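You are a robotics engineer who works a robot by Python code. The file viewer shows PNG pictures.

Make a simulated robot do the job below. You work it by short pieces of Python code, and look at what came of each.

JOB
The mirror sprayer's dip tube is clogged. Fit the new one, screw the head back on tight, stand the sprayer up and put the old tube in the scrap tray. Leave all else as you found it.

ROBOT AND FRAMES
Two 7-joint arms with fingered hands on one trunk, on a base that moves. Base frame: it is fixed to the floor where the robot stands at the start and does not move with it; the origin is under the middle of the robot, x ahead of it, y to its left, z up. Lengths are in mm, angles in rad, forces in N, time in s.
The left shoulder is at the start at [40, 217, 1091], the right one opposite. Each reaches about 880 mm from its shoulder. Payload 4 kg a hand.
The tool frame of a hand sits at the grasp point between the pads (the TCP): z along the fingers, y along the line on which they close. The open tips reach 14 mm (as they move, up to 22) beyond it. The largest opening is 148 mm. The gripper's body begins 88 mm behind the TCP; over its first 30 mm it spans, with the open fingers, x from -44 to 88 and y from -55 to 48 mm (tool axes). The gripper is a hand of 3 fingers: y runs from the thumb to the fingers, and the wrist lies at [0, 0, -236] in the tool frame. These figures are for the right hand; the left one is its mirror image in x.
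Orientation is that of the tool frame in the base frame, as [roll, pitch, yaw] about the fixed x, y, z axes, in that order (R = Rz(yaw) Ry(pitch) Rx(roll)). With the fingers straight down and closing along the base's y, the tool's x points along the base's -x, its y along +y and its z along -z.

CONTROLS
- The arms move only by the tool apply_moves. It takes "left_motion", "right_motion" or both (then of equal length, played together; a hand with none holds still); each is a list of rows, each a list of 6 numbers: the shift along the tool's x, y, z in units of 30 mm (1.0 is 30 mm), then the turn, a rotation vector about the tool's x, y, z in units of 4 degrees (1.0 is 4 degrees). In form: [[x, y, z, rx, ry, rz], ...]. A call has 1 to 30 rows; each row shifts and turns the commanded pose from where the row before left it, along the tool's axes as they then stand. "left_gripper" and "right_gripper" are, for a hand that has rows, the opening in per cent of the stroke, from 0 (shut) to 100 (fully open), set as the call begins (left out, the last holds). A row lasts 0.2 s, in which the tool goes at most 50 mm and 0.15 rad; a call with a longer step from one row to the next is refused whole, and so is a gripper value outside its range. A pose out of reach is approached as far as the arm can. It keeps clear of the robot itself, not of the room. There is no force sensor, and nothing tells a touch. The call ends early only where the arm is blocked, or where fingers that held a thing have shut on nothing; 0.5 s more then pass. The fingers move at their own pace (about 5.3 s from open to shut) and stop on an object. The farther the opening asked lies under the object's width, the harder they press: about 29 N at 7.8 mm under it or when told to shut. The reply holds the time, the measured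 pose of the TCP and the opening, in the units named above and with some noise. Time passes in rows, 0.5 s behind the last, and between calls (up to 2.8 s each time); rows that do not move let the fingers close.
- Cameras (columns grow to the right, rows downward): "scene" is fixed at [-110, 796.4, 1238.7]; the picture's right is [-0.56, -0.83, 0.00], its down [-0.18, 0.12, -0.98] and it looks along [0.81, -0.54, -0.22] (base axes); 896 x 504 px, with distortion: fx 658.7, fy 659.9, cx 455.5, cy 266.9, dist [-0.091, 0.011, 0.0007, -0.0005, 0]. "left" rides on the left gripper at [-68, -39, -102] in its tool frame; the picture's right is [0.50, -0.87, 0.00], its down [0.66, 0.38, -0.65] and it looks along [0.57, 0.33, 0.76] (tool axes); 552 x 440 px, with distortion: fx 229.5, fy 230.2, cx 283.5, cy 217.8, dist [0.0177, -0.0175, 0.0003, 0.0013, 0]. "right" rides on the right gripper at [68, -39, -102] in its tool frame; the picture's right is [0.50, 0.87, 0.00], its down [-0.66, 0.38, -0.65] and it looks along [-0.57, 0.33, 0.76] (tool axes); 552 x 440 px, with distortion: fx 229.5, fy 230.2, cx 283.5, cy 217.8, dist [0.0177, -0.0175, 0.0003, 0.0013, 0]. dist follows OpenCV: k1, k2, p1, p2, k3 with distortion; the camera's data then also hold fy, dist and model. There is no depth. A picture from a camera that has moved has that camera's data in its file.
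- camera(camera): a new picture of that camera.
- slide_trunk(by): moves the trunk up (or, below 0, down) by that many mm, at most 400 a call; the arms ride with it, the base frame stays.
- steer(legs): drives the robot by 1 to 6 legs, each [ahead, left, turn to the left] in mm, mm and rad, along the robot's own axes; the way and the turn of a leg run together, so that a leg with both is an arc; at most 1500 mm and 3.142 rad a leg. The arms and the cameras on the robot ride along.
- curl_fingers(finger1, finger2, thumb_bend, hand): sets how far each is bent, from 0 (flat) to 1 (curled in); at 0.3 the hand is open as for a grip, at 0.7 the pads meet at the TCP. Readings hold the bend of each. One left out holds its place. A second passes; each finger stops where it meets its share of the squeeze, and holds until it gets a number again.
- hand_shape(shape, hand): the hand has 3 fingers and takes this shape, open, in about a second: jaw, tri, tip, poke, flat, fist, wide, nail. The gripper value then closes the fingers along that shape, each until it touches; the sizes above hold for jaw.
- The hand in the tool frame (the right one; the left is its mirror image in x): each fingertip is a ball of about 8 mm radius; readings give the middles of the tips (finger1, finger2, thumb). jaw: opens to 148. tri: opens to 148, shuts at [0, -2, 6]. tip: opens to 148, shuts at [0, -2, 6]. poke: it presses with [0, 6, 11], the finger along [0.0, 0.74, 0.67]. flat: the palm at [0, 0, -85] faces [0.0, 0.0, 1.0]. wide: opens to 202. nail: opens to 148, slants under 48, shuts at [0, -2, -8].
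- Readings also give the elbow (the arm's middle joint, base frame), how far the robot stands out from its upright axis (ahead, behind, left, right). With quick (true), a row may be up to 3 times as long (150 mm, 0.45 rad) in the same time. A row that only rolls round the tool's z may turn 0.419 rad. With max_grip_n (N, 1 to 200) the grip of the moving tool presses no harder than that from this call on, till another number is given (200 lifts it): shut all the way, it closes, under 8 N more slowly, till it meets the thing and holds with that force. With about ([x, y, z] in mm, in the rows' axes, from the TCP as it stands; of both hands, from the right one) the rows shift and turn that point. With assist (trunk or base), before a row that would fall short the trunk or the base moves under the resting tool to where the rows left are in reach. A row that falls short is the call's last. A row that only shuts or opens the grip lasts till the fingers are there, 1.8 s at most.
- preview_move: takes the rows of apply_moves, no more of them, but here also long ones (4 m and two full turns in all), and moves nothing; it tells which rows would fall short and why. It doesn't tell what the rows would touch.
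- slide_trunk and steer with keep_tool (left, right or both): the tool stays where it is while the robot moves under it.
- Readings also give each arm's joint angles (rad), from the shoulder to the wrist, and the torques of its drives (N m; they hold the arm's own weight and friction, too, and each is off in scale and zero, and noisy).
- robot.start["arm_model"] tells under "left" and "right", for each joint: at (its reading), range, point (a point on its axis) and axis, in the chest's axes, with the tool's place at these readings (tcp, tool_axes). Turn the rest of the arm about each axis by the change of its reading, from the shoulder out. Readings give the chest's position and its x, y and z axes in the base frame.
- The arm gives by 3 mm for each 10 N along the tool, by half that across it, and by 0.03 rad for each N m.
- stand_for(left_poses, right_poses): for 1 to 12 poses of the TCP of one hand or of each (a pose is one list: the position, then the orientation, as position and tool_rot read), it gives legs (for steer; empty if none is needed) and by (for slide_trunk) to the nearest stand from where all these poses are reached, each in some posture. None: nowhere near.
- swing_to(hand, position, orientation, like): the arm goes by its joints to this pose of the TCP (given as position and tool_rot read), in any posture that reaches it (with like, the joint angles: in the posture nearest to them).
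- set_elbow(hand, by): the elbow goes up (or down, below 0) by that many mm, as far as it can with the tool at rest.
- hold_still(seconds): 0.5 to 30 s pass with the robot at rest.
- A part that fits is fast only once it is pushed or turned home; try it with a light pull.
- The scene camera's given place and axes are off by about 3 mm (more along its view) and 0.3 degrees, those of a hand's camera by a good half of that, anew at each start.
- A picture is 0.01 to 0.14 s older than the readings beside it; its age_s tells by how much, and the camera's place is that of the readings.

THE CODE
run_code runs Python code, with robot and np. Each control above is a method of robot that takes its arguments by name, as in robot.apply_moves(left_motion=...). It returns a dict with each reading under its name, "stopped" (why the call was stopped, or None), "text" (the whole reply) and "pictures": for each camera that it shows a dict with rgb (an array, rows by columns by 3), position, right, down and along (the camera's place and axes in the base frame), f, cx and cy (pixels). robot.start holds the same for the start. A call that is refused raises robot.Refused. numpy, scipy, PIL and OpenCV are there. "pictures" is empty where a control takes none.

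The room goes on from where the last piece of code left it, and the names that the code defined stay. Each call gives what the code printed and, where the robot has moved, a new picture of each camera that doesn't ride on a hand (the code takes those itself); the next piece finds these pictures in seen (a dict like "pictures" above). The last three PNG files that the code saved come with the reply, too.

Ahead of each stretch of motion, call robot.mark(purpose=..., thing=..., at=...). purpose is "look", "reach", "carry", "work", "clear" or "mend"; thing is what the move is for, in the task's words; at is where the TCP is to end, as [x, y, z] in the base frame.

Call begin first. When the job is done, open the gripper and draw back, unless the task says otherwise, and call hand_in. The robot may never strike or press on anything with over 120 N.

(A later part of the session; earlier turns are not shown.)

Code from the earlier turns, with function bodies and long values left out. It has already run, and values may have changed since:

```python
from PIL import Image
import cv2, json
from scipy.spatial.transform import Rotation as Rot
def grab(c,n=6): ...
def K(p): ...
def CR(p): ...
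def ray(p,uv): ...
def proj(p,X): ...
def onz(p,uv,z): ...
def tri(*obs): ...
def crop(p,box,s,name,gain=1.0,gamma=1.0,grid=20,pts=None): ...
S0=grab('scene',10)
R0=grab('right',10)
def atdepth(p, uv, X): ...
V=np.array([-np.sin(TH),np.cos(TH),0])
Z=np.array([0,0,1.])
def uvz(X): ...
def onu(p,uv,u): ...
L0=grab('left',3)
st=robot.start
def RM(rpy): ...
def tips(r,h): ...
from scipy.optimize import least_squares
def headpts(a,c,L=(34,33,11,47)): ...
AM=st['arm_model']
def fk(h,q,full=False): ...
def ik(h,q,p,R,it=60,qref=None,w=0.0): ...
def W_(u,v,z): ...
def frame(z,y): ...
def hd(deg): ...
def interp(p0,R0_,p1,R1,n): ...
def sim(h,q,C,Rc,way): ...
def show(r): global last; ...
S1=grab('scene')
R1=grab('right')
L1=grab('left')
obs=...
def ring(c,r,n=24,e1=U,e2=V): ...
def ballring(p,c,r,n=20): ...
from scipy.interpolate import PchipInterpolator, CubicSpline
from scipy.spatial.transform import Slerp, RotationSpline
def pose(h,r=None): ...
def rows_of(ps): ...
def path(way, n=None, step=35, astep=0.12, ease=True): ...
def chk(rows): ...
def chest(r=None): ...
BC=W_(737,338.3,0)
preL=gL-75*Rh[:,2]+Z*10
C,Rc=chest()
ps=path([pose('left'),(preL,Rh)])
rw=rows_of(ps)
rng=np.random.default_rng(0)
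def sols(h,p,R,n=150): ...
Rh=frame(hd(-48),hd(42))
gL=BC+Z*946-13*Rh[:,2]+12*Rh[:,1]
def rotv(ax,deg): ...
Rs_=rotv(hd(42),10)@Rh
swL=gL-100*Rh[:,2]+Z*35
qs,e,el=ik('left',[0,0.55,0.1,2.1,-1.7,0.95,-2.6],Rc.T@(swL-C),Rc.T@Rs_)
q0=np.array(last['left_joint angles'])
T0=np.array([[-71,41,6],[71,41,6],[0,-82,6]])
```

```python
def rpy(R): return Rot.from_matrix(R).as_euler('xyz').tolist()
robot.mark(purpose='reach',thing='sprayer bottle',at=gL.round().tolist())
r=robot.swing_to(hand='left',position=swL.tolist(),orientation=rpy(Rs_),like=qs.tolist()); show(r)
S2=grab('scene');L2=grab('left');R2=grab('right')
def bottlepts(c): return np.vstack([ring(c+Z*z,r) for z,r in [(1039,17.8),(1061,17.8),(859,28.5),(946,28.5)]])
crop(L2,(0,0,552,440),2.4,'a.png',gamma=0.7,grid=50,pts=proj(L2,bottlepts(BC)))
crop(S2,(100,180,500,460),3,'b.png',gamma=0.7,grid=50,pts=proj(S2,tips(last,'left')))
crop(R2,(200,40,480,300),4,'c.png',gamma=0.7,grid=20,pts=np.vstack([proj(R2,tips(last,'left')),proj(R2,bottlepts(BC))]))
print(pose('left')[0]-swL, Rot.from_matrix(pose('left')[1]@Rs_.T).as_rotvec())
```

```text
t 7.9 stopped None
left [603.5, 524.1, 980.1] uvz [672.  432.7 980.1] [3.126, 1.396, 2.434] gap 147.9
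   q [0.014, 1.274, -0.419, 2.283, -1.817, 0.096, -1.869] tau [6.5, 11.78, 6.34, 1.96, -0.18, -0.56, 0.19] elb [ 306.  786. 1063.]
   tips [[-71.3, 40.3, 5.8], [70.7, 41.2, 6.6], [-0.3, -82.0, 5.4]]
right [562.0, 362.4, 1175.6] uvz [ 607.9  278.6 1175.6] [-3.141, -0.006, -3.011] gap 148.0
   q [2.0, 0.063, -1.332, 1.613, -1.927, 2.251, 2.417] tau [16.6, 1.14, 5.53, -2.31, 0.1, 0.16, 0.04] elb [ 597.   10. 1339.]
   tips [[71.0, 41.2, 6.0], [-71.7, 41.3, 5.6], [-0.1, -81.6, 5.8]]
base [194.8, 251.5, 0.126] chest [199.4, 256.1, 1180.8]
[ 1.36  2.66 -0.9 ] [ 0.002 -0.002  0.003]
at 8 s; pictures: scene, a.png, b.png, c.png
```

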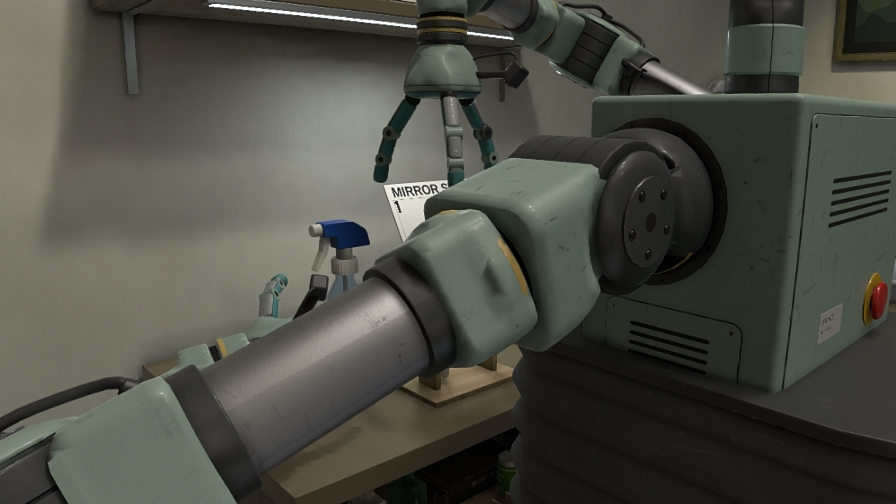

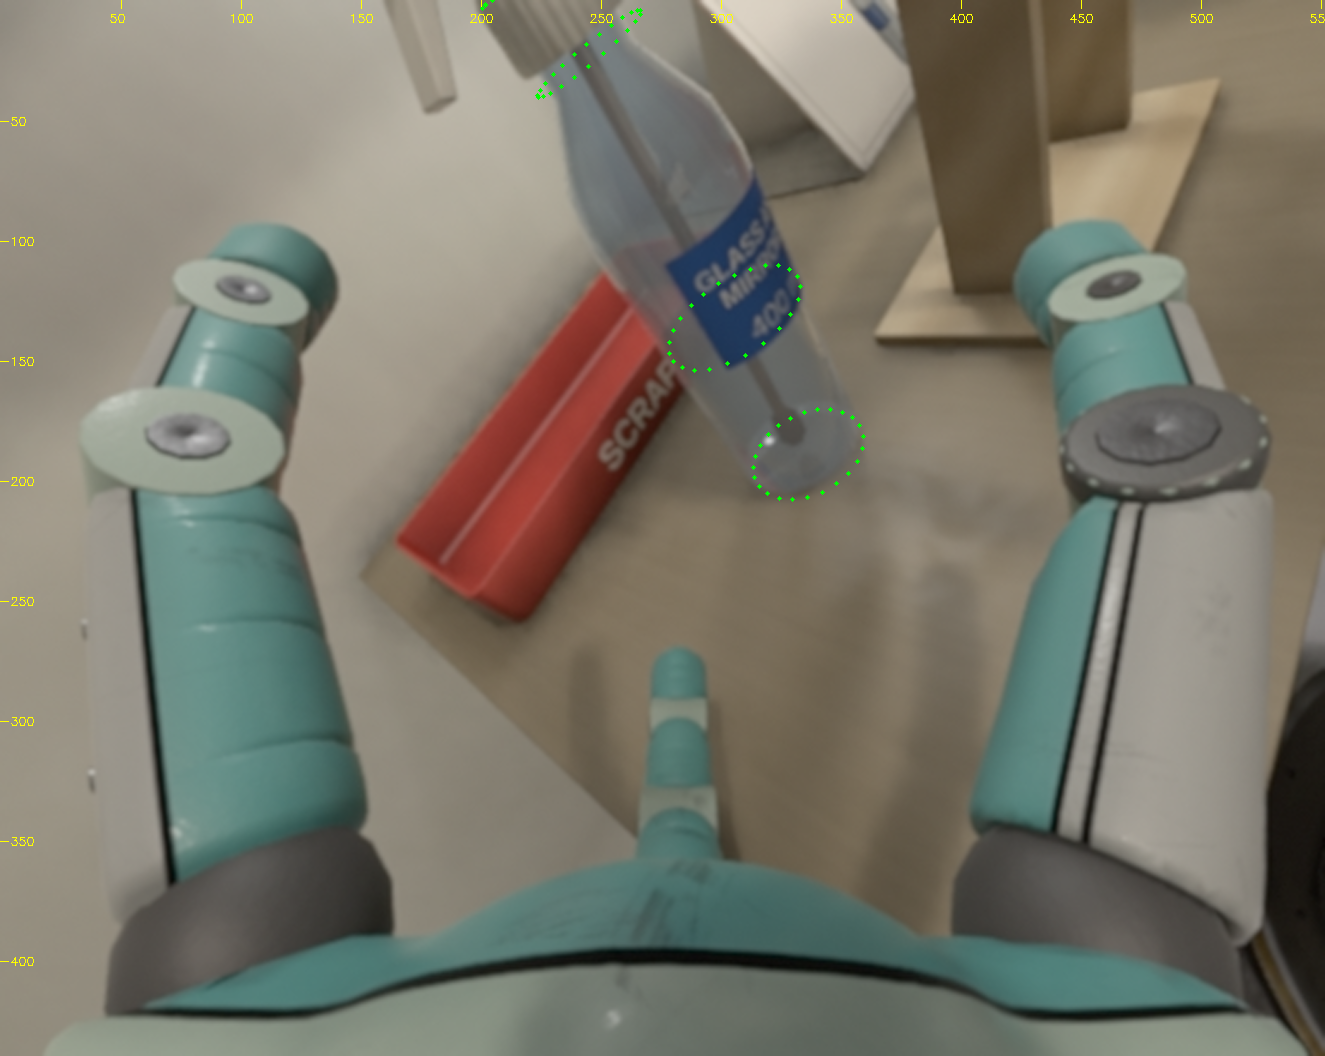

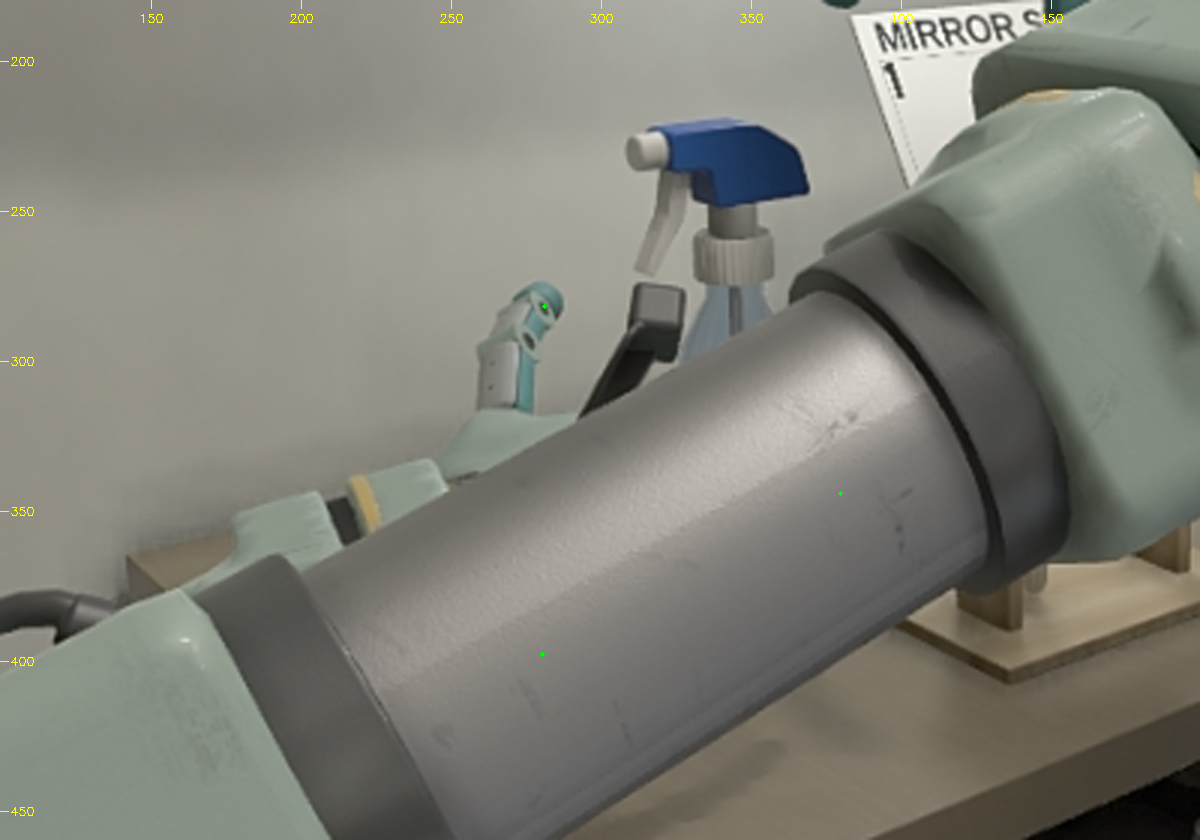

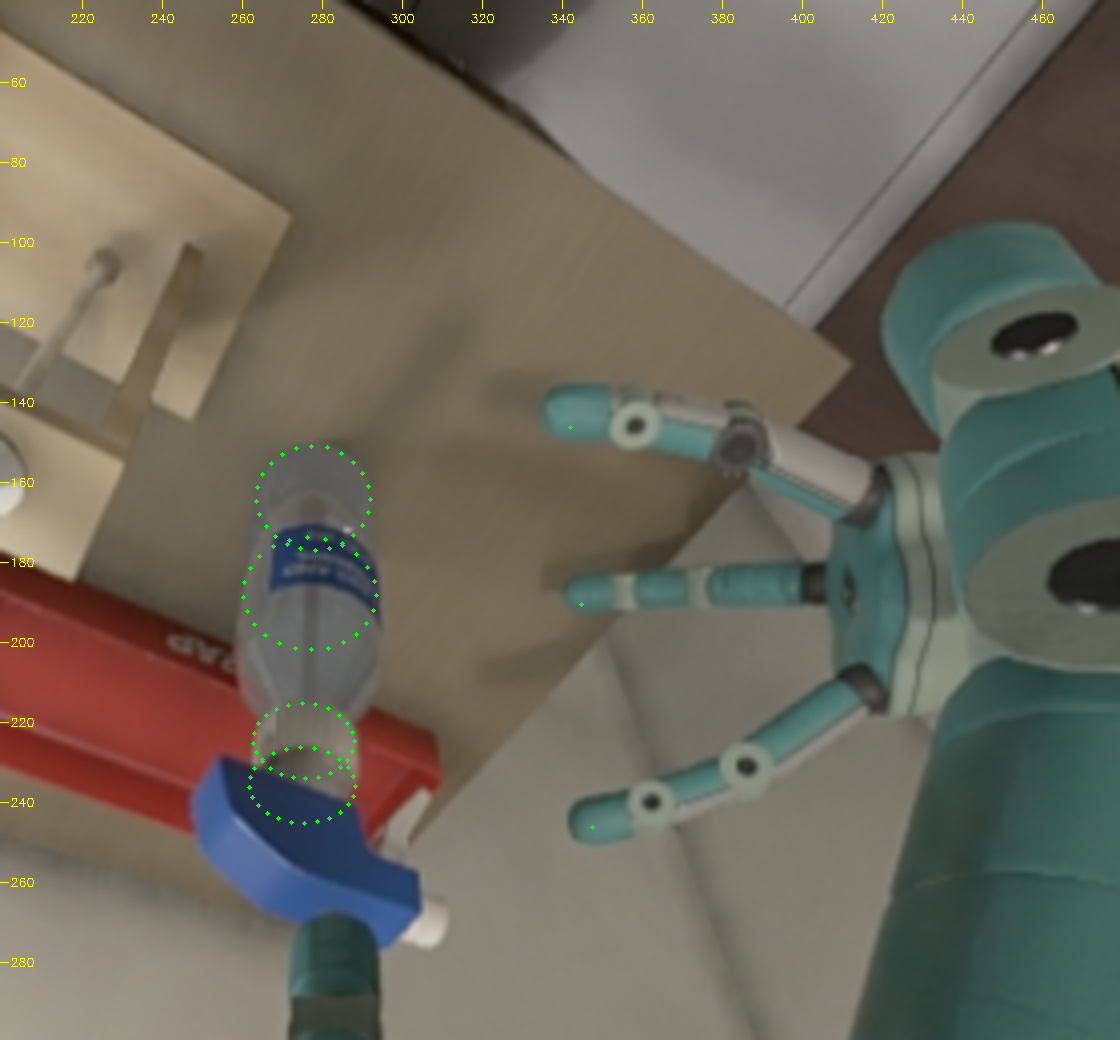

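```python
for i in range(3):
    p=robot.camera(camera='left')['pictures']['left']; print(p['position'],p['along'])
def tiles(items,name,half=14,s=9,cols=5,gamma=0.7):
    ims=[]
    for lab,p,uv in items:
        a=(255*(np.clip(p['rgb'],0,255)/255)**gamma).astype(np.uint8)
        n=2*half*s
        M=np.array([[s,0,n/2-s*uv[0]],[0,s,n/2-s*uv[1]]],float)
        im=cv2.warpAffine(a,M,(n,n),flags=cv2.INTER_CUBIC)
        cv2.drawMarker(im,(n//2,n//2),(0,255,0),cv2.MARKER_CROSS,2*s,1)
        cv2.putText(im,f'{lab} {uv[0]:.1f},{uv[1]:.1f}',(3,14),0,0.45,(255,255,0),1); im[:,-1]=0; im[-1]=0
        ims.append(im)
    while len(ims)%cols: ims.append(ims[0]*0)
    Image.fromarray(np.vstack([np.hstack(ims[i:i+cols]) for i in range(0,len(ims),cols)])).save(name)
tiles([('R thJ2',R2,(93,182)),('R f1J2',R2,(478,183.5)),('L f1J2',L2,(78,181)),('L thJ2',L2,(482,178.5)),('R thJ3',R2,(108.5,122.5)),('R f1J3',R2,(458,123.3)),('L f1J3',L2,(101,120)),('L thJ3',L2,(463.5,118))],'a.png',half=32,s=5,cols=4)
tiles([('R2 thJ2',R2,(383.7,151)),('R2 thJ3',R2,(358,145.8)),('R2 f1J2',R2,(386,231)),('R2 f1J3',R2,(362,240)),('S0 Lf1J2',S0,(548.5,176.8)),('S0 Lf1J3',S0,(535.2,211.5)),('S0 LthJ3',S0,(688,210.5)),('S1 Lf1J3',S1,(150,114)),('S1 LthJ3',S1,(326.7,111)),('S1 Rf2J2',S1,(386.3,132.8)),('S1 Rf2J3',S1,(378.8,159.5)),
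('c1',L2,(363.7,140.3)),('c4',L2,(507.3,32.5)),('trayBL',L2,(164.5,225)),('trayFL',L2,(196,248)),('tableBL',L2,(148.7,239.7)),('oldw',L2,(328,177)),('label',L2,(276.3,110)),('label2',L2,(303.5,152.5)),('trig',L2,(183,43)),
('label',S0,(335.5,316.3)),('label2',S0,(337.2,348.5)),('label',R1,(293.7,196)),('trig',S0,(314.3,270.8)),('trig',R1,(305.3,237))],'b.png')
```

```text
[ 510.5  550.5 1062.7] [ 0.708 -0.16  -0.688]
[ 510.5  550.5 1062.7] [ 0.708 -0.16  -0.688]
[ 510.5  550.5 1062.7] [ 0.708 -0.16  -0.688]
at 8 s; pictures: a.png, b.png
```

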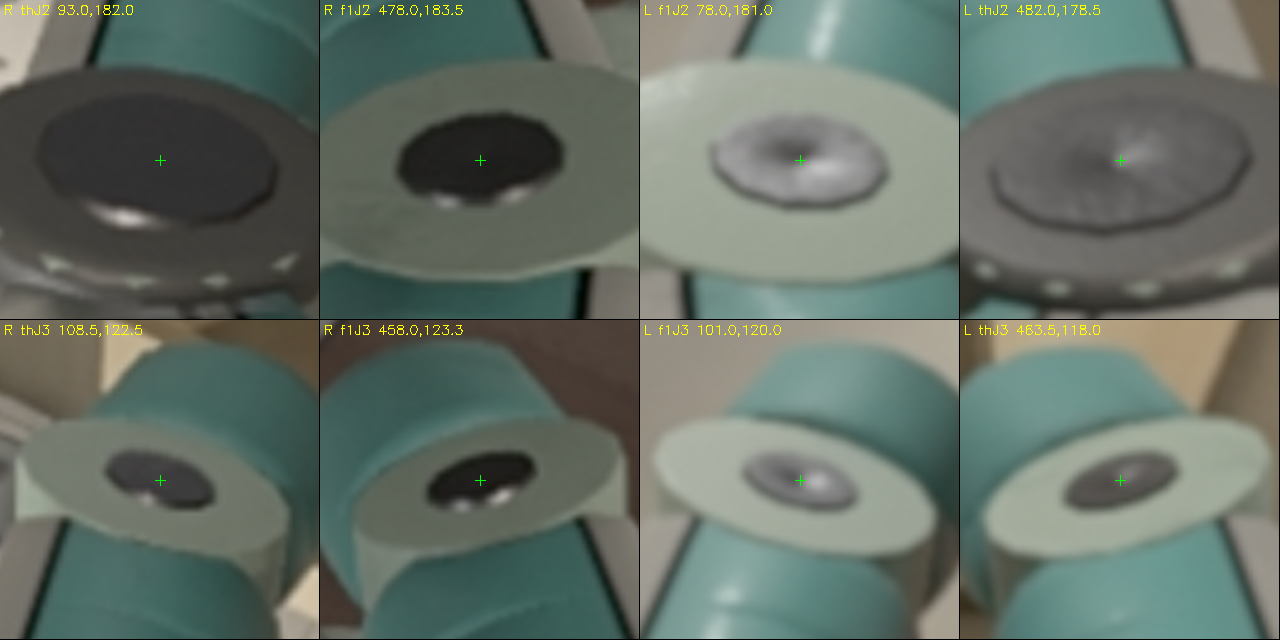

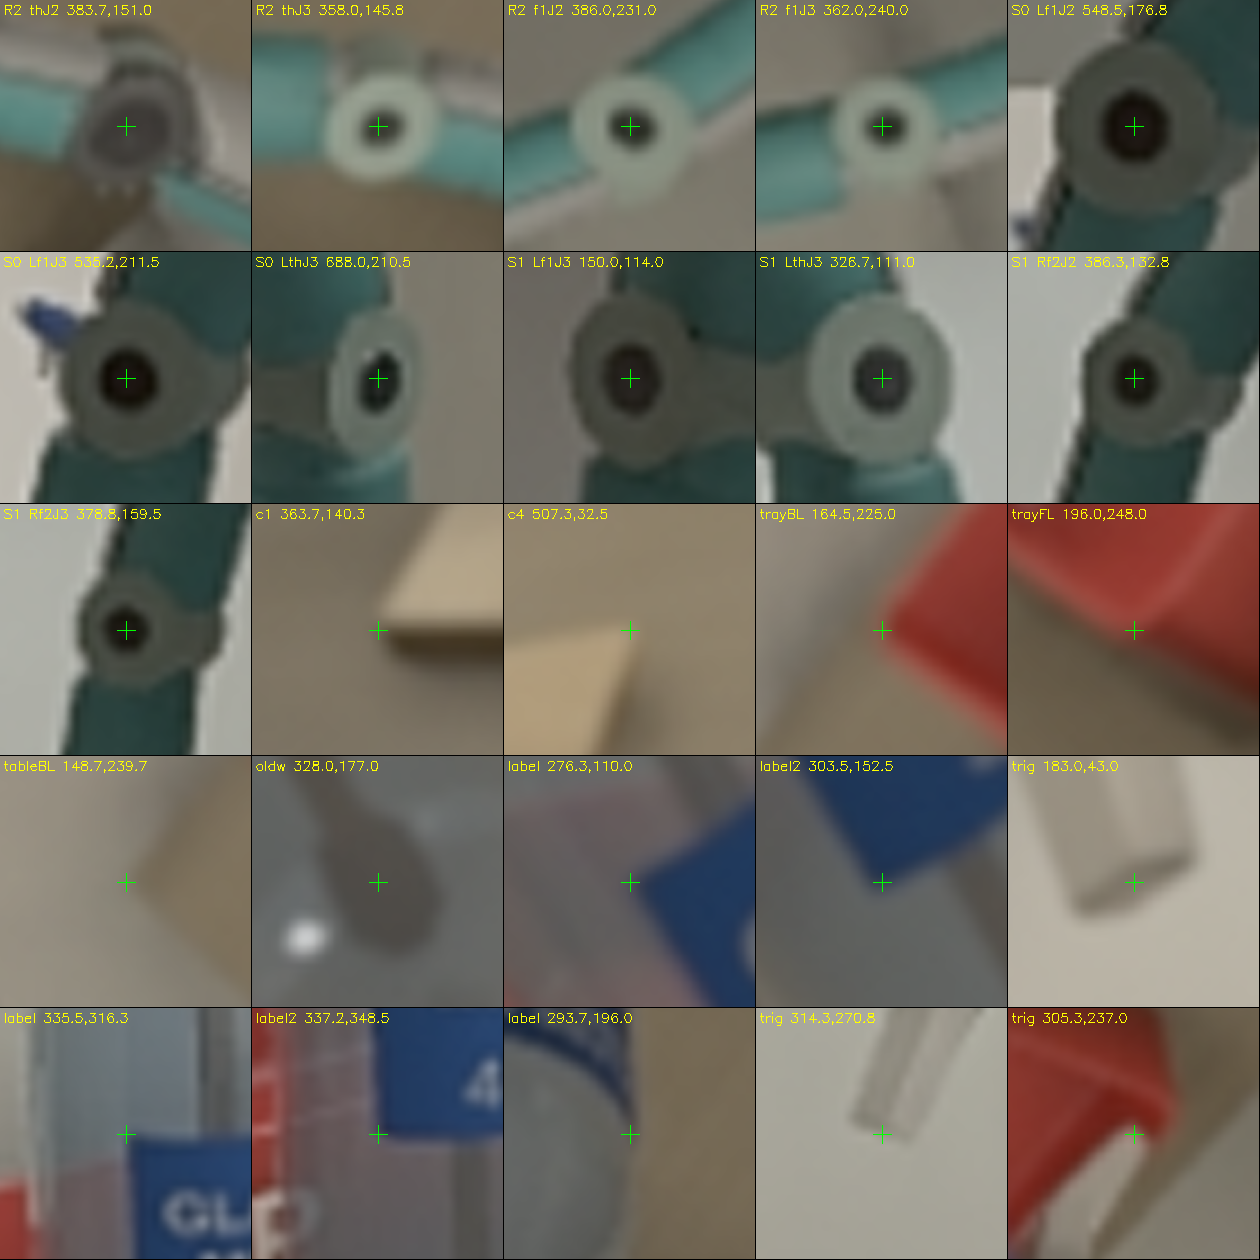

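```python
ST={0:st,1:{'left_position':[422.9,645.5,1230.8],'left_tool_rot':[-3.136,-0.002,-3.01],'right_position':[562.9,364.6,1176.2],'right_tool_rot':[-3.137,-0.004,-3.012]},2:last}
for k,h,p in [(0,'right',R0),(1,'right',R1),(2,'right',R2),(0,'left',L0),(1,'left',L1),(2,'left',L2)]:
    pp,RR=pose(h,ST[k]); print(h,RR.T@(p['position']-pp),(CR(p)@RR).ravel())
PIC={'S0':(S0,'scene',0),'S1':(S1,'scene',1),'S2':(S2,'scene',2),'R0':(R0,'right',0),'R1':(R1,'right',1),'R2':(R2,'right',2),'L2':(L2,'left',2)}
WO=[]
for n,a,b in obs:
    sg=1.2 if n.startswith(('tray','table','collar','nozz')) else 0.6
    WO+=[(n,'S0',a,sg),(n,'R1',b,sg)]
WO+=[('base c1','R0',(353.5,260.5),.7),('base c2','R0',(282.5,239.5),.7),('oldw','S0',(348.5,385),.6),('oldw','R0',(354,295),.7),('neww','R0',(321,275),1),('top c1','R0',(357.5,363.5),.7),('tableFR','S0',(702,327),1),('tableFR','R0',(18.5,130.5),1),
('base c1','R2',(272.3,93.2),.7),('top c2','R2',(218.5,184.7),.7),('top c1','R2',(230.7,154.6),.7),('base c3','R2',(247.4,144.7),.7),
('base c3','L2',(363.5,139.7),.6),('tray FL','L2',(196,247.5),1.5),('tray BL','L2',(164.5,225),1),('tray BL','S0',(188,352.5),1),('tableBL','L2',(149.2,239.5),.8),('tableBL','S0',(141.8,365),.8),('oldw','L2',(328,177),.7),('label','L2',(277,110),.6),('label','S0',(335.7,317),.6),('label2','L2',(303,154),.6),('label2','S0',(337.3,348.8),.6),('trig','L2',(183,43.3),.7),('trig','S0',(314.3,270.5),.6),('trig','R1',(305.3,237.5),1.5)]
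# finger joint observations: (hand, finger azimuth deg in tool, joint, pic, uv)
FO=[('right',270,'J2t','R2',(92.5,181.5)),('right',30,'J2','R2',(478,183)),('right',270,'J3','R2',(108.5,122.3)),('right',30,'J3','R2',(458.2,123)),
('left',150,'J2','L2',(78,180.5)),('left',270,'J2t','L2',(482,179)),('left',150,'J3','L2',(101,119.8)),('left',270,'J3','L2',(463.5,118)),
('left',270,'J2t','R2',(384.2,151.3)),('left',270,'J3','R2',(358.2,145.8)),('left',150,'J2','R2',(386.1,231.1)),('left',150,'J3','R2',(362.3,240)),
('left',150,'J2','S0',(548.7,176.8)),('left',150,'J3','S0',(535.3,211.6)),('left',270,'J3','S0',(688.1,211)),('left',150,'J3','S1',(150.2,114)),('left',270,'J3','S1',(326.7,111.1)),('right',150,'J2','S1',(386.3,132.9)),('right',150,'J3','S1',(378.8,159.5))]
names=sorted({o[0] for o in WO})
X0={n:tri(*[(PIC[o[1]][0],o[2]) for o in WO if o[0]==n])[0] for n in names}
def adj(p,c,d=None):
    q=dict(p); M=CR(p); q['position']=p['position']+M.T@c[:3]; M=Rot.from_rotvec(c[3:]).as_matrix()@M
    if d is not None: q['position']=q['position']+d[:3]; M=M@Rot.from_rotvec(d[3:]).as_matrix().T
    q['right'],q['down'],q['along']=M; return q
SG={'scene':np.r_[2.5,2.5,5,[.005]*3],'left':np.r_[1.5,1.5,2.7,[.003]*3],'right':np.r_[1.5,1.5,2.7,[.003]*3]}; SN=np.r_[[.7]*3,[.002]*3]
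hk=[(h,k) for h in ['left','right'] for k in range(3)]; pk=[k for k in PIC if PIC[k][1]!='scene']
def unpack(x):
    i=0;cam={}
    for c in SG: cam[c]=x[i:i+6]*SG[c];i+=6
    hn={}
    for k in hk+pk: hn[k]=x[i:i+6]*SN;i+=6
    n0=i; g=x[i:i+7]+np.array([66.5,-47.5,10,78.4,-15.7,9.5,12]);i+=7
    return cam,hn,g,{n:X0[n]+x[i+3*j:i+3*j+3] for j,n in enumerate(names)},n0
def res(x):
    cam,hn,g,X,n0=unpack(x); out=list(x[:n0])+list(x[n0:n0+7]/4)
    pc={k:adj(v[0],cam[v[1]],hn.get(k)) for k,v in PIC.items()}
    for n,k,uv,s in WO: out+=list((proj(pc[k],X[n])[0]-uv)/s)
    for h,az,j,k,uv in FO:
        p,R=pose(h,ST[PIC[k][2]]); d=hn[(h,PIC[k][2])]; p=p+d[:3];R=Rot.from_rotvec(d[3:]).as_matrix()@R
        r_,z_,w_={'J2':g[:3],'J3':g[3:6],'J2t':(g[0],g[1],g[6])}[j]
        er=R@np.array([np.cos(np.radians(az)),np.sin(np.radians(az)),0]);en=np.cross(er,R[:,2]); en*=np.sign(en@(pc[k]['position']-p))
        out+=list((proj(pc[k],p+r_*er+z_*R[:,2]+w_*en)[0]-uv)/(1.2 if PIC[k][1]==h else 0.6))
    return np.array(out)
sol=least_squares(res,np.zeros(18+6*(len(hk)+len(pk))+7+3*len(names)),loss='soft_l1',f_scale=2)
CAM,hn,g,XW,n0=unpack(sol.x); print(sol.cost*2,len(sol.fun)-len(sol.x)); print(CAM); print(g); print(hn)
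for n in names: print(n,uvz(XW[n]).round(1))
```

```text
right [  67.961  -41.604 -102.304] [ 0.503  0.864 -0.001 -0.654  0.38  -0.654 -0.565  0.33   0.756]
right [  67.344  -39.745 -101.35 ] [ 0.498  0.867 -0.002 -0.657  0.376 -0.654 -0.566  0.327  0.757]
right [  67.155  -38.222 -102.976] [ 0.499  0.866  0.002 -0.655  0.379 -0.654 -0.567  0.325  0.757]
left [ -68.821  -40.225 -102.365] [ 0.499 -0.867  0.001  0.656  0.377 -0.654  0.566  0.327  0.757]
left [ -69.745  -37.571 -102.331] [ 0.501 -0.865  0.001  0.654  0.378 -0.655  0.567  0.329  0.755]
left [ -66.066  -38.811 -101.477] [ 0.501 -0.866 -0.     0.655  0.379 -0.653  0.566  0.327  0.757]
36.5596694786663 87
{'scene': array([ 1.348, -0.686,  1.139,  0.001,  0.   ,  0.001]), 'left': array([ 0.939,  1.062,  3.454,  0.   ,  0.001, -0.001]), 'right': array([ 0.005,  1.688,  1.541,  0.005, -0.003, -0.   ])}
[ 66.732 -47.284   8.386  78.68  -15.274   7.761   8.694]
{('left', 0): array([ 0.01 ,  0.007,  0.021,  0.   , -0.   , -0.   ]), ('left', 1): array([ 0.106,  0.466, -0.157,  0.   ,  0.   ,  0.   ]), ('left', 2): array([-0.142, -0.772, -0.157,  0.   ,  0.   , -0.   ]), ('right', 0): array([ 0., -0., -0., -0., -0.,  0.]), ('right', 1): array([-0.166, -0.31 , -0.128, -0.   ,  0.   , -0.   ]), ('right', 2): array([ 0.026,  0.462,  0.645, -0.   ,  0.   , -0.001]), 'R0': array([ 0.099,  0.033,  0.012, -0.   , -0.001, -0.   ]), 'R1': array([0.034, 0.493, 0.361, 0.001, 0.   , 0.001]), 'R2': array([ 0.118, -0.332, -0.232,  0.001, -0.   ,  0.   ]), 'L2': array([-0.057,  0.019, -0.358,  0.001, -0.   , -0.   ])}
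base c1 [630.1 272.1 868.1]
base c2 [628.8 103.7 867.3]
base c3 [729.  271.3 867.3]
collar mid [ 737.9  340.2 1050.4]
flange [ 678.5  214.2 1064.5]
front bot [ 727.1  353.2 1075.4]
label [720.8 366.1 987. ]
label2 [720.9 366.2 942.7]
neww [678.8 214.5 886.1]
nose bot [ 727.5  375.1 1093.3]
nose top [ 726.6  375.4 1109.2]
nozzle [ 737.5  386.8 1102.1]
oldw [736.8 340.8 879.3]
rear bot [ 727.1  305.7 1075.8]
stubtop [ 678.7  214.2 1079.1]
table FL [562.7 521.5 860.2]
tableBL [1058.3  524.3  860.8]
tableFR [ 565.1 -333.8  858.9]
top c1 [ 658.9  246.9 1061.9]
top c2 [ 698.5  247.3 1062.1]
top c3 [ 657.8  127.7 1061.4]
tray BL [953.5 483.5 900.6]
tray FL [841.5 482.2 900.2]
tray FR [842.1 208.3 899.7]
trig [ 734.   387.4 1050. ]
at 8 s; pictures: none, as the robot has not moved
```

```python
CT={'right':(np.array([68,-39.2,-102.]),np.array([[.5,.866,0],[-.655,.378,-.654],[-.566,.327,.7565]])),'left':(np.array([-68,-39.2,-102.]),np.array([[.5,-.866,0],[.655,.378,-.654],[.566,.327,.7565]]))}
def orth(M): u,s,v=np.linalg.svd(M); return u@v
def tcp_of(h,p):
    R=CR(p).T@orth(CT[h][1]); return p['position']-R@CT[h][0],R
def tcp(h): return tcp_of(h,robot.camera(camera=h)['pictures'][h])
def pic(c,n=5):
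    p=grab(c,n); q=adj(p,CAM[c])
    if c!='scene': q['tcp']=tcp_of(c,p)
    return q
def err(h,p,R):
    a,b=tcp(h); print(h,'at',uvz(a).round(1),'err uvz',uvz(a-p).round(1),'deg',np.degrees(uvz(Rot.from_matrix(b@R.T).as_rotvec())).round(2))
BC=W_(737.7,340.4,0); ZT=860
gL=BC+Z*946-13*Rh[:,2]+12*Rh[:,1]
def down(a): return frame(-Z,hd(a))
pL=path([tcp('left'),(gL-45*Rh[:,2]+Z*6,Rh),(gL,Rh)],n=8)
pR=path([tcp('right'),(BC+Z*1146,down(60))],n=8)
a,b=rows_of(pL),rows_of(pR); print(chk(a),chk(b))
pv=robot.preview_move(left_motion=a,right_motion=b); print(pv['text'])
if pv['text'].startswith('every row'):
    robot.mark(purpose='reach',thing='sprayer bottle and head',at=gL.round().tolist())
    r=robot.apply_moves(left_motion=a,right_motion=b,left_gripper=76,right_gripper=62); show(r)
    err('left',gL,Rh); err('right',*pR[-1])
    S=pic('scene');L=pic('left');R_=pic('right')
    crop(L,(0,0,552,440),2,'a.png',gamma=0.7,grid=50,pts=proj(L,bottlepts(BC)))
    crop(R_,(0,0,552,440),2.4,'c.png',gamma=0.7,grid=50,pts=np.vstack([proj(R_,tips(last,'left')),proj(R_,bottlepts(BC))]))
```

```text
(8, np.float64(16.4), np.float64(0.047)) (8, np.float64(22.4), np.float64(0.079))
every row is in reach
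left fingertips at the last pose, as now bent (base frame): [[709.0, 484.0, 1020.0], [708.0, 484.0, 878.0], [629.0, 390.0, 949.0]]
right fingertips at the last pose, as now bent (base frame): [[629.0, 505.0, 1141.0], [761.0, 453.0, 1141.0], [649.0, 365.0, 1141.0]]
t 10.9 stopped None
left [679.4, 457.4, 947.2] uvz [737.7 355.9 947.2] [-1.593, 1.569, -2.29] gap 111.9
   q [0.346, 0.942, -0.777, 2.047, -1.857, -0.009, -1.957] tau [9.76, 8.93, 5.99, 2.63, -0.15, -0.61, 0.16] elb [374. 722. 971.]
   tips [[-55.4, 32.2, 6.2], [55.1, 32.1, 6.5], [0.1, -64.7, 6.5]]
right [679.6, 442.1, 1147.7] uvz [ 735.7  340.7 1147.7] [3.139, 0.003, 2.76] gap 92.4
   q [1.969, -0.199, -1.522, 0.911, -2.035, 2.22, 2.445] tau [19.03, 3.24, 4.88, -1.02, 0.15, 0.19, 0.11] elb [ 591.  102. 1320.]
   tips [[46.2, 27.0, 6.0], [-46.7, 27.0, 6.9], [0.7, -54.0, 5.6]]
base [194.9, 251.5, 0.126] chest [198.8, 256.3, 1180.6]
left at [736.9 355.7 945.6] err uvz [-1.  -2.4 -0.4] deg [-0.04  0.1  -0.04]
right at [ 735.2  340.  1146.6] err uvz [-2.5 -0.4  0.6] deg [ 0.04 -0.17 -0.05]
at 11 s; pictures: scene, a.png, c.png
```

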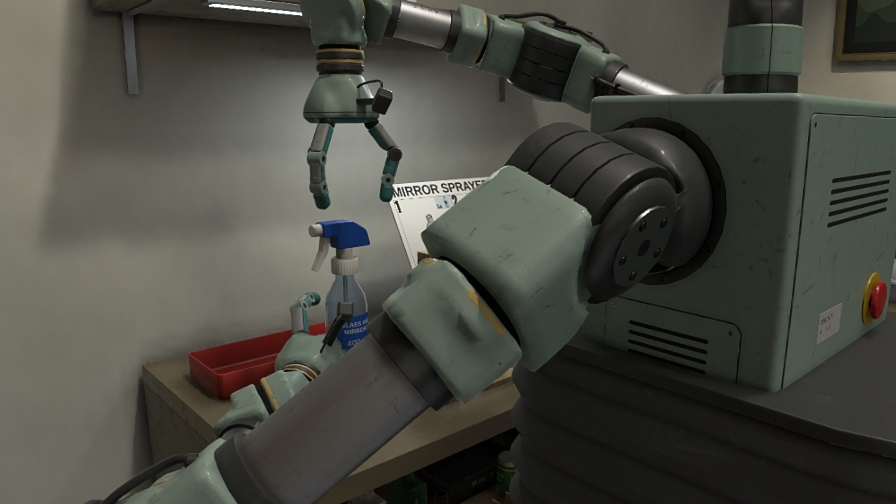

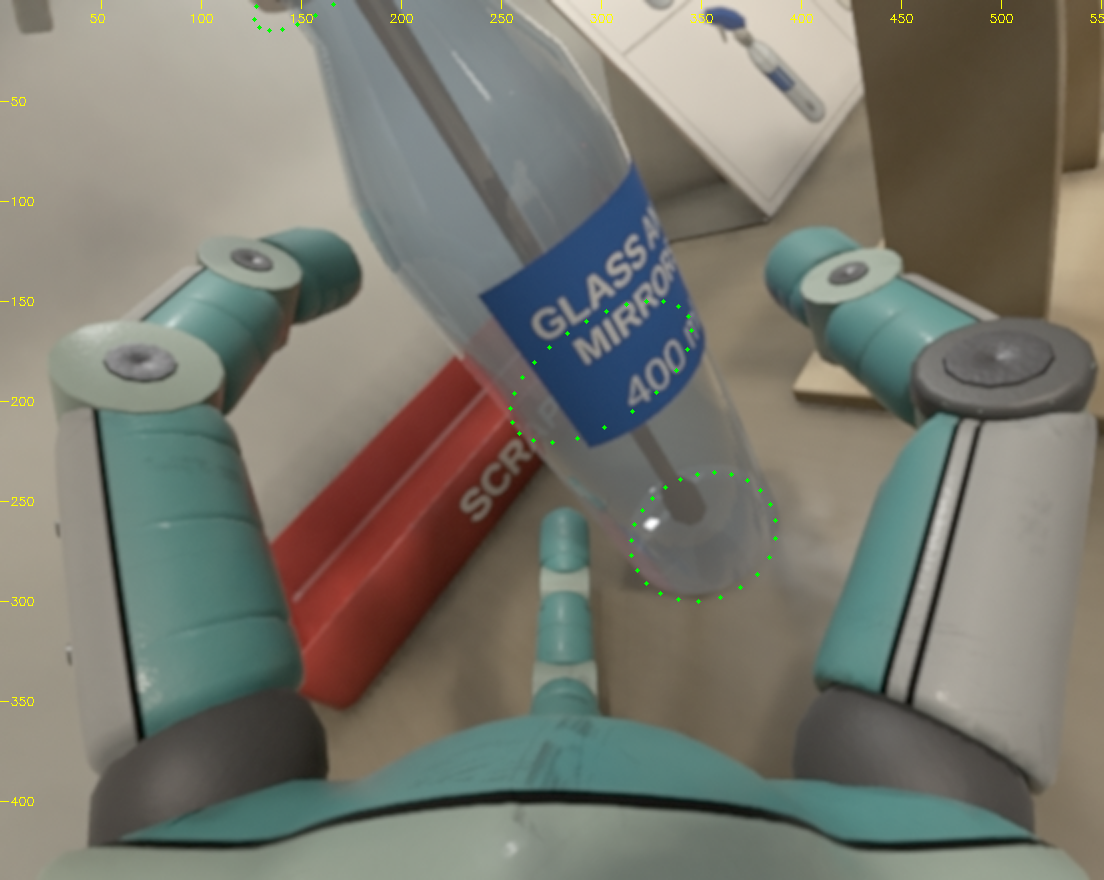

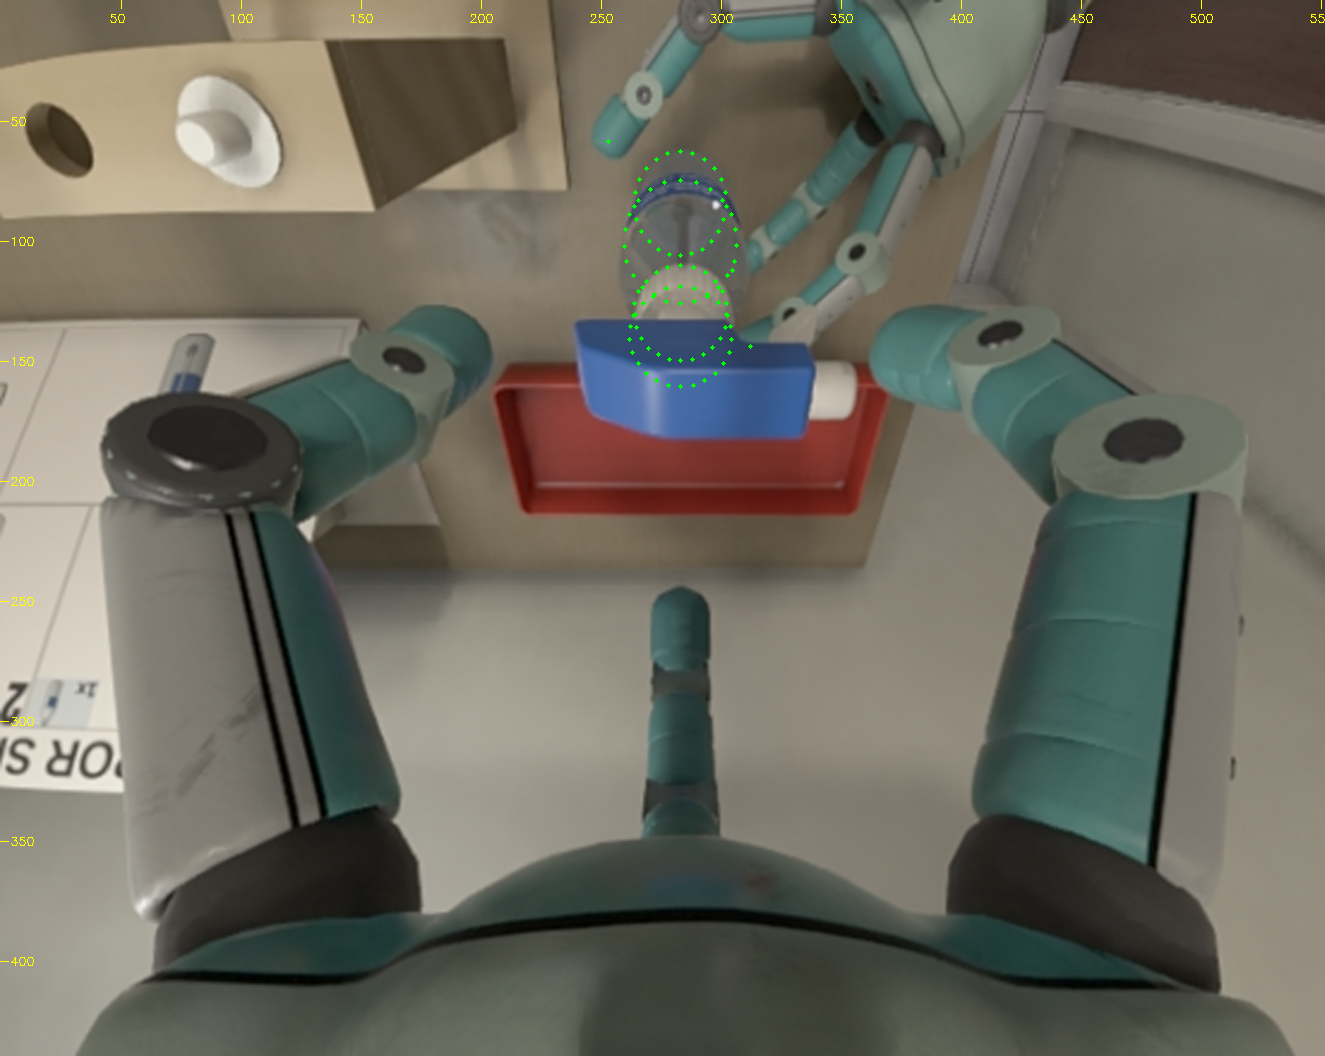

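```python
def jrz(p,az,uv,w):
    P_,R=p['tcp']; er=R@np.array([np.cos(np.radians(az)),np.sin(np.radians(az)),0]);en=np.cross(er,R[:,2]); en*=np.sign(en@(p['position']-P_))
    o,d=ray(p,uv); X=o+d*((P_+w*en-o)@en)/(d@en); return np.array([(X-P_)@er,(X-P_)@R[:,2]])
def ang(a,b): return np.degrees(np.arctan2(*(np.array(b)-a))).round(1),np.linalg.norm(np.array(b)-a).round(1)
for j2,j3,t in [(g[:2],g[3:5],(82,6)),(jrz(L,150,(69.5,181),8.4),jrz(L,150,(124.7,129),7.8),(64,6.2)),(jrz(R_,30,(476,183),8.4),jrz(R_,30,(416,138.5),7.8),(53.5,6))]:
    print(j2,j3,ang((36.5,-88.5),j2),ang(j2,j3),ang(j3,t))
def head_model(c,a,dz=0):
    f=hd(a);s=hd(a+90)
    prof=[(-34.5,1075.6),(13,1075.6),(17,1093.3),(35,1093.3),(35,1109.2),(-8,1110),(-28,1097)]
    return np.array([c+x*f+w*s+Z*(z+dz) for x,z in prof for w in (11,-11)])
crop(R_,(220,50,380,200),7,'a.png',gamma=0.7,grid=10,pts=proj(R_,np.vstack([head_model(BC,90),bottlepts(BC)[:48]])))
crop(R_,(0,10,160,100),8,'b.png',gamma=1,grid=10,pts=proj(R_,np.vstack([ring(XW['stubtop'],5.8),ring(XW['flange'],13.2),ring(XW['flange']-56*V-2.5*Z,9)])))
R3=R_;L3=L;S3=S
```

```text
[ 66.732 -47.284] [ 78.68  -15.274] (np.float64(36.3), np.float64(51.1)) (np.float64(20.5), np.float64(34.2)) (np.float64(8.9), np.float64(21.5))
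[ 70.554 -46.847] [ 73.681 -11.444] (np.float64(39.3), np.float64(53.8)) (np.float64(5.0), np.float64(35.5)) (np.float64(-28.8), np.float64(20.1))
[ 67.501 -46.801] [ 65.72  -12.153] (np.float64(36.6), np.float64(52.0)) (np.float64(-2.9), np.float64(34.7)) (np.float64(-33.9), np.float64(21.9))
at 11 s; pictures: a.png, b.png
```

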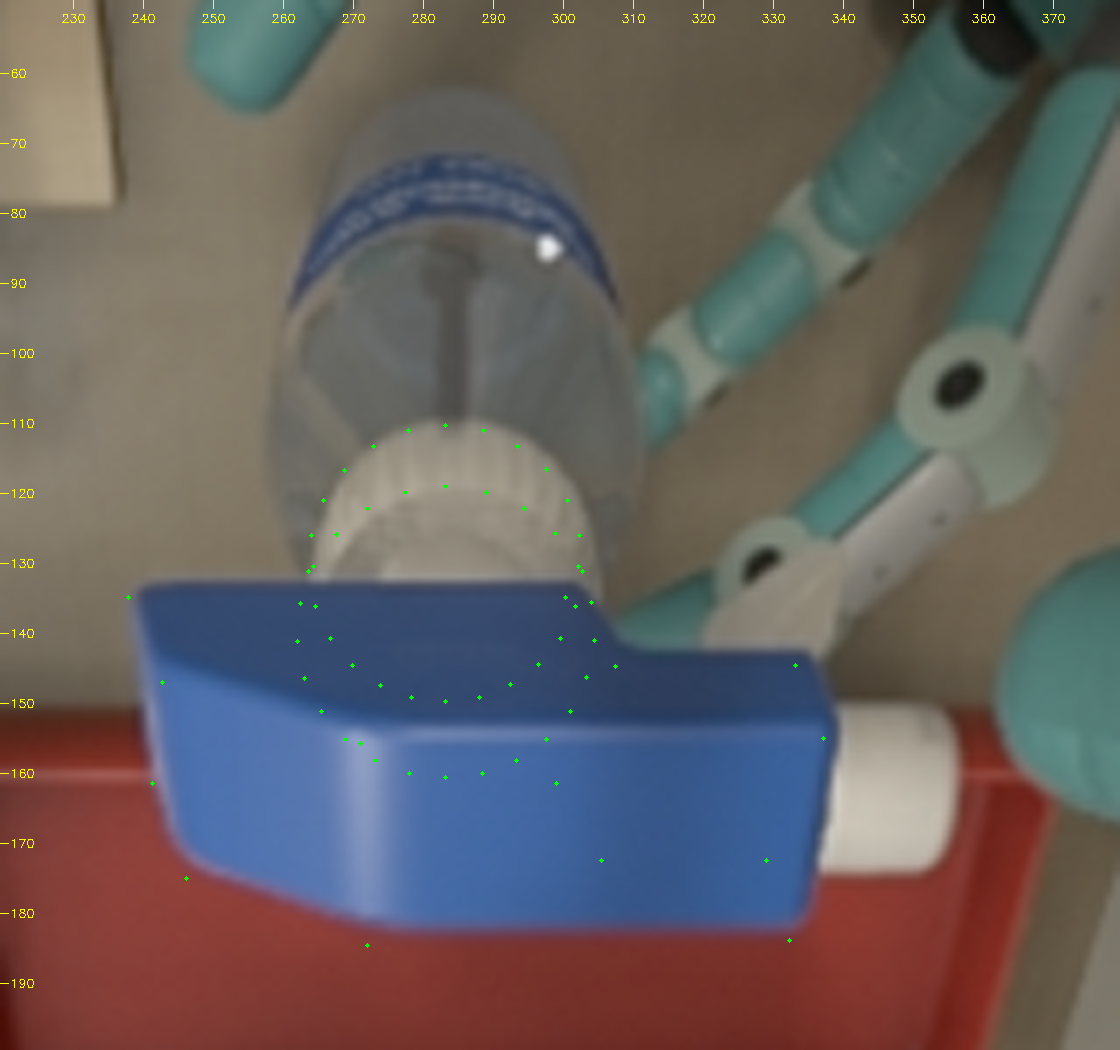

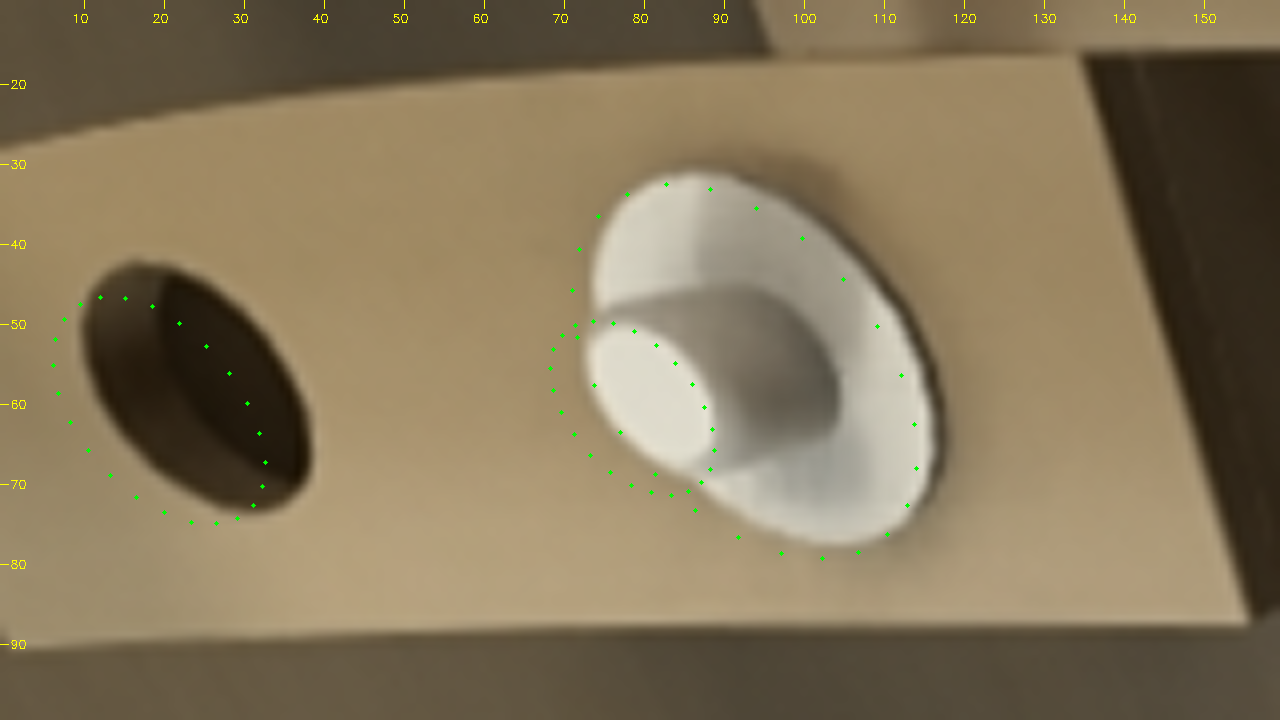

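```python
BC=W_(737.0,341.0,0)
gL=BC+Z*946-6*Rh[:,2]+12.4*Rh[:,1]
Z6=[0,0,0,0,0,0]
a=rows_of(path([tcp('left'),(gL,Rh)],n=2))+[Z6]*7
pR=path([tcp('right'),(BC+Z*1056,down(60))],n=7); b=rows_of(pR)+[Z6]*2
robot.mark(purpose='reach',thing='sprayer bottle and head',at=(BC+Z*1056).round().tolist())
r=robot.apply_moves(left_motion=a,right_motion=b,left_gripper=0); show(r)
err('left',gL,Rh); err('right',*pR[-1])
def look3(pts=None,box=(270,150,420,350)):
    global S,L,R_
    S=pic('scene');L=pic('left');R_=pic('right')
    f=lambda p: None if pts is None else proj(p,pts)
    crop(S,box,5,'a.png',gamma=0.7,grid=10,pts=f(S))
    crop(L,(0,0,552,440),2,'b.png',gamma=0.7,grid=50,pts=f(L))
    crop(R_,(0,0,552,440),2,'c.png',gamma=0.7,grid=50,pts=f(R_))
look3(bottlepts(BC))
```

```text
t 13.3 stopped None
left [684.5, 457.3, 946.4] uvz [742.7 355.1 946.4] [-1.498, 1.57, -2.192] gap 73.1
   q [0.375, 0.942, -0.805, 2.032, -1.852, -0.019, -1.95] tau [9.66, 7.91, 5.92, 2.59, -0.15, -0.47, 0.14] elb [381. 718. 970.]
   tips [[-33.6, 20.8, 5.8], [37.6, 21.9, 6.7], [0.0, -49.3, 5.2]]
right [681.5, 441.5, 1056.7] uvz [ 737.5  339.9 1056.7] [3.141, -0.006, 2.762] gap 92.4
   q [1.785, -0.152, -1.518, 1.079, -2.093, 2.073, 2.625] tau [19.65, 2.02, 5.28, -0.63, 0.03, 0.06, 0.17] elb [ 613.   87. 1257.]
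   tips [[46.2, 27.0, 6.0], [-46.7, 27.0, 6.9], [0.7, -54.0, 5.6]]
base [194.9, 251.5, 0.126] chest [199.0, 256.3, 1180.6]
left at [742.5 354.9 945.7] err uvz [ 0.3  1.1 -0.3] deg [-0.05  0.09 -0.03]
right at [ 738.9  338.4 1054.8] err uvz [ 1.9 -2.6 -1.2] deg [0.23 0.3  0.03]
at 13 s; pictures: scene, a.png, b.png, c.png
```

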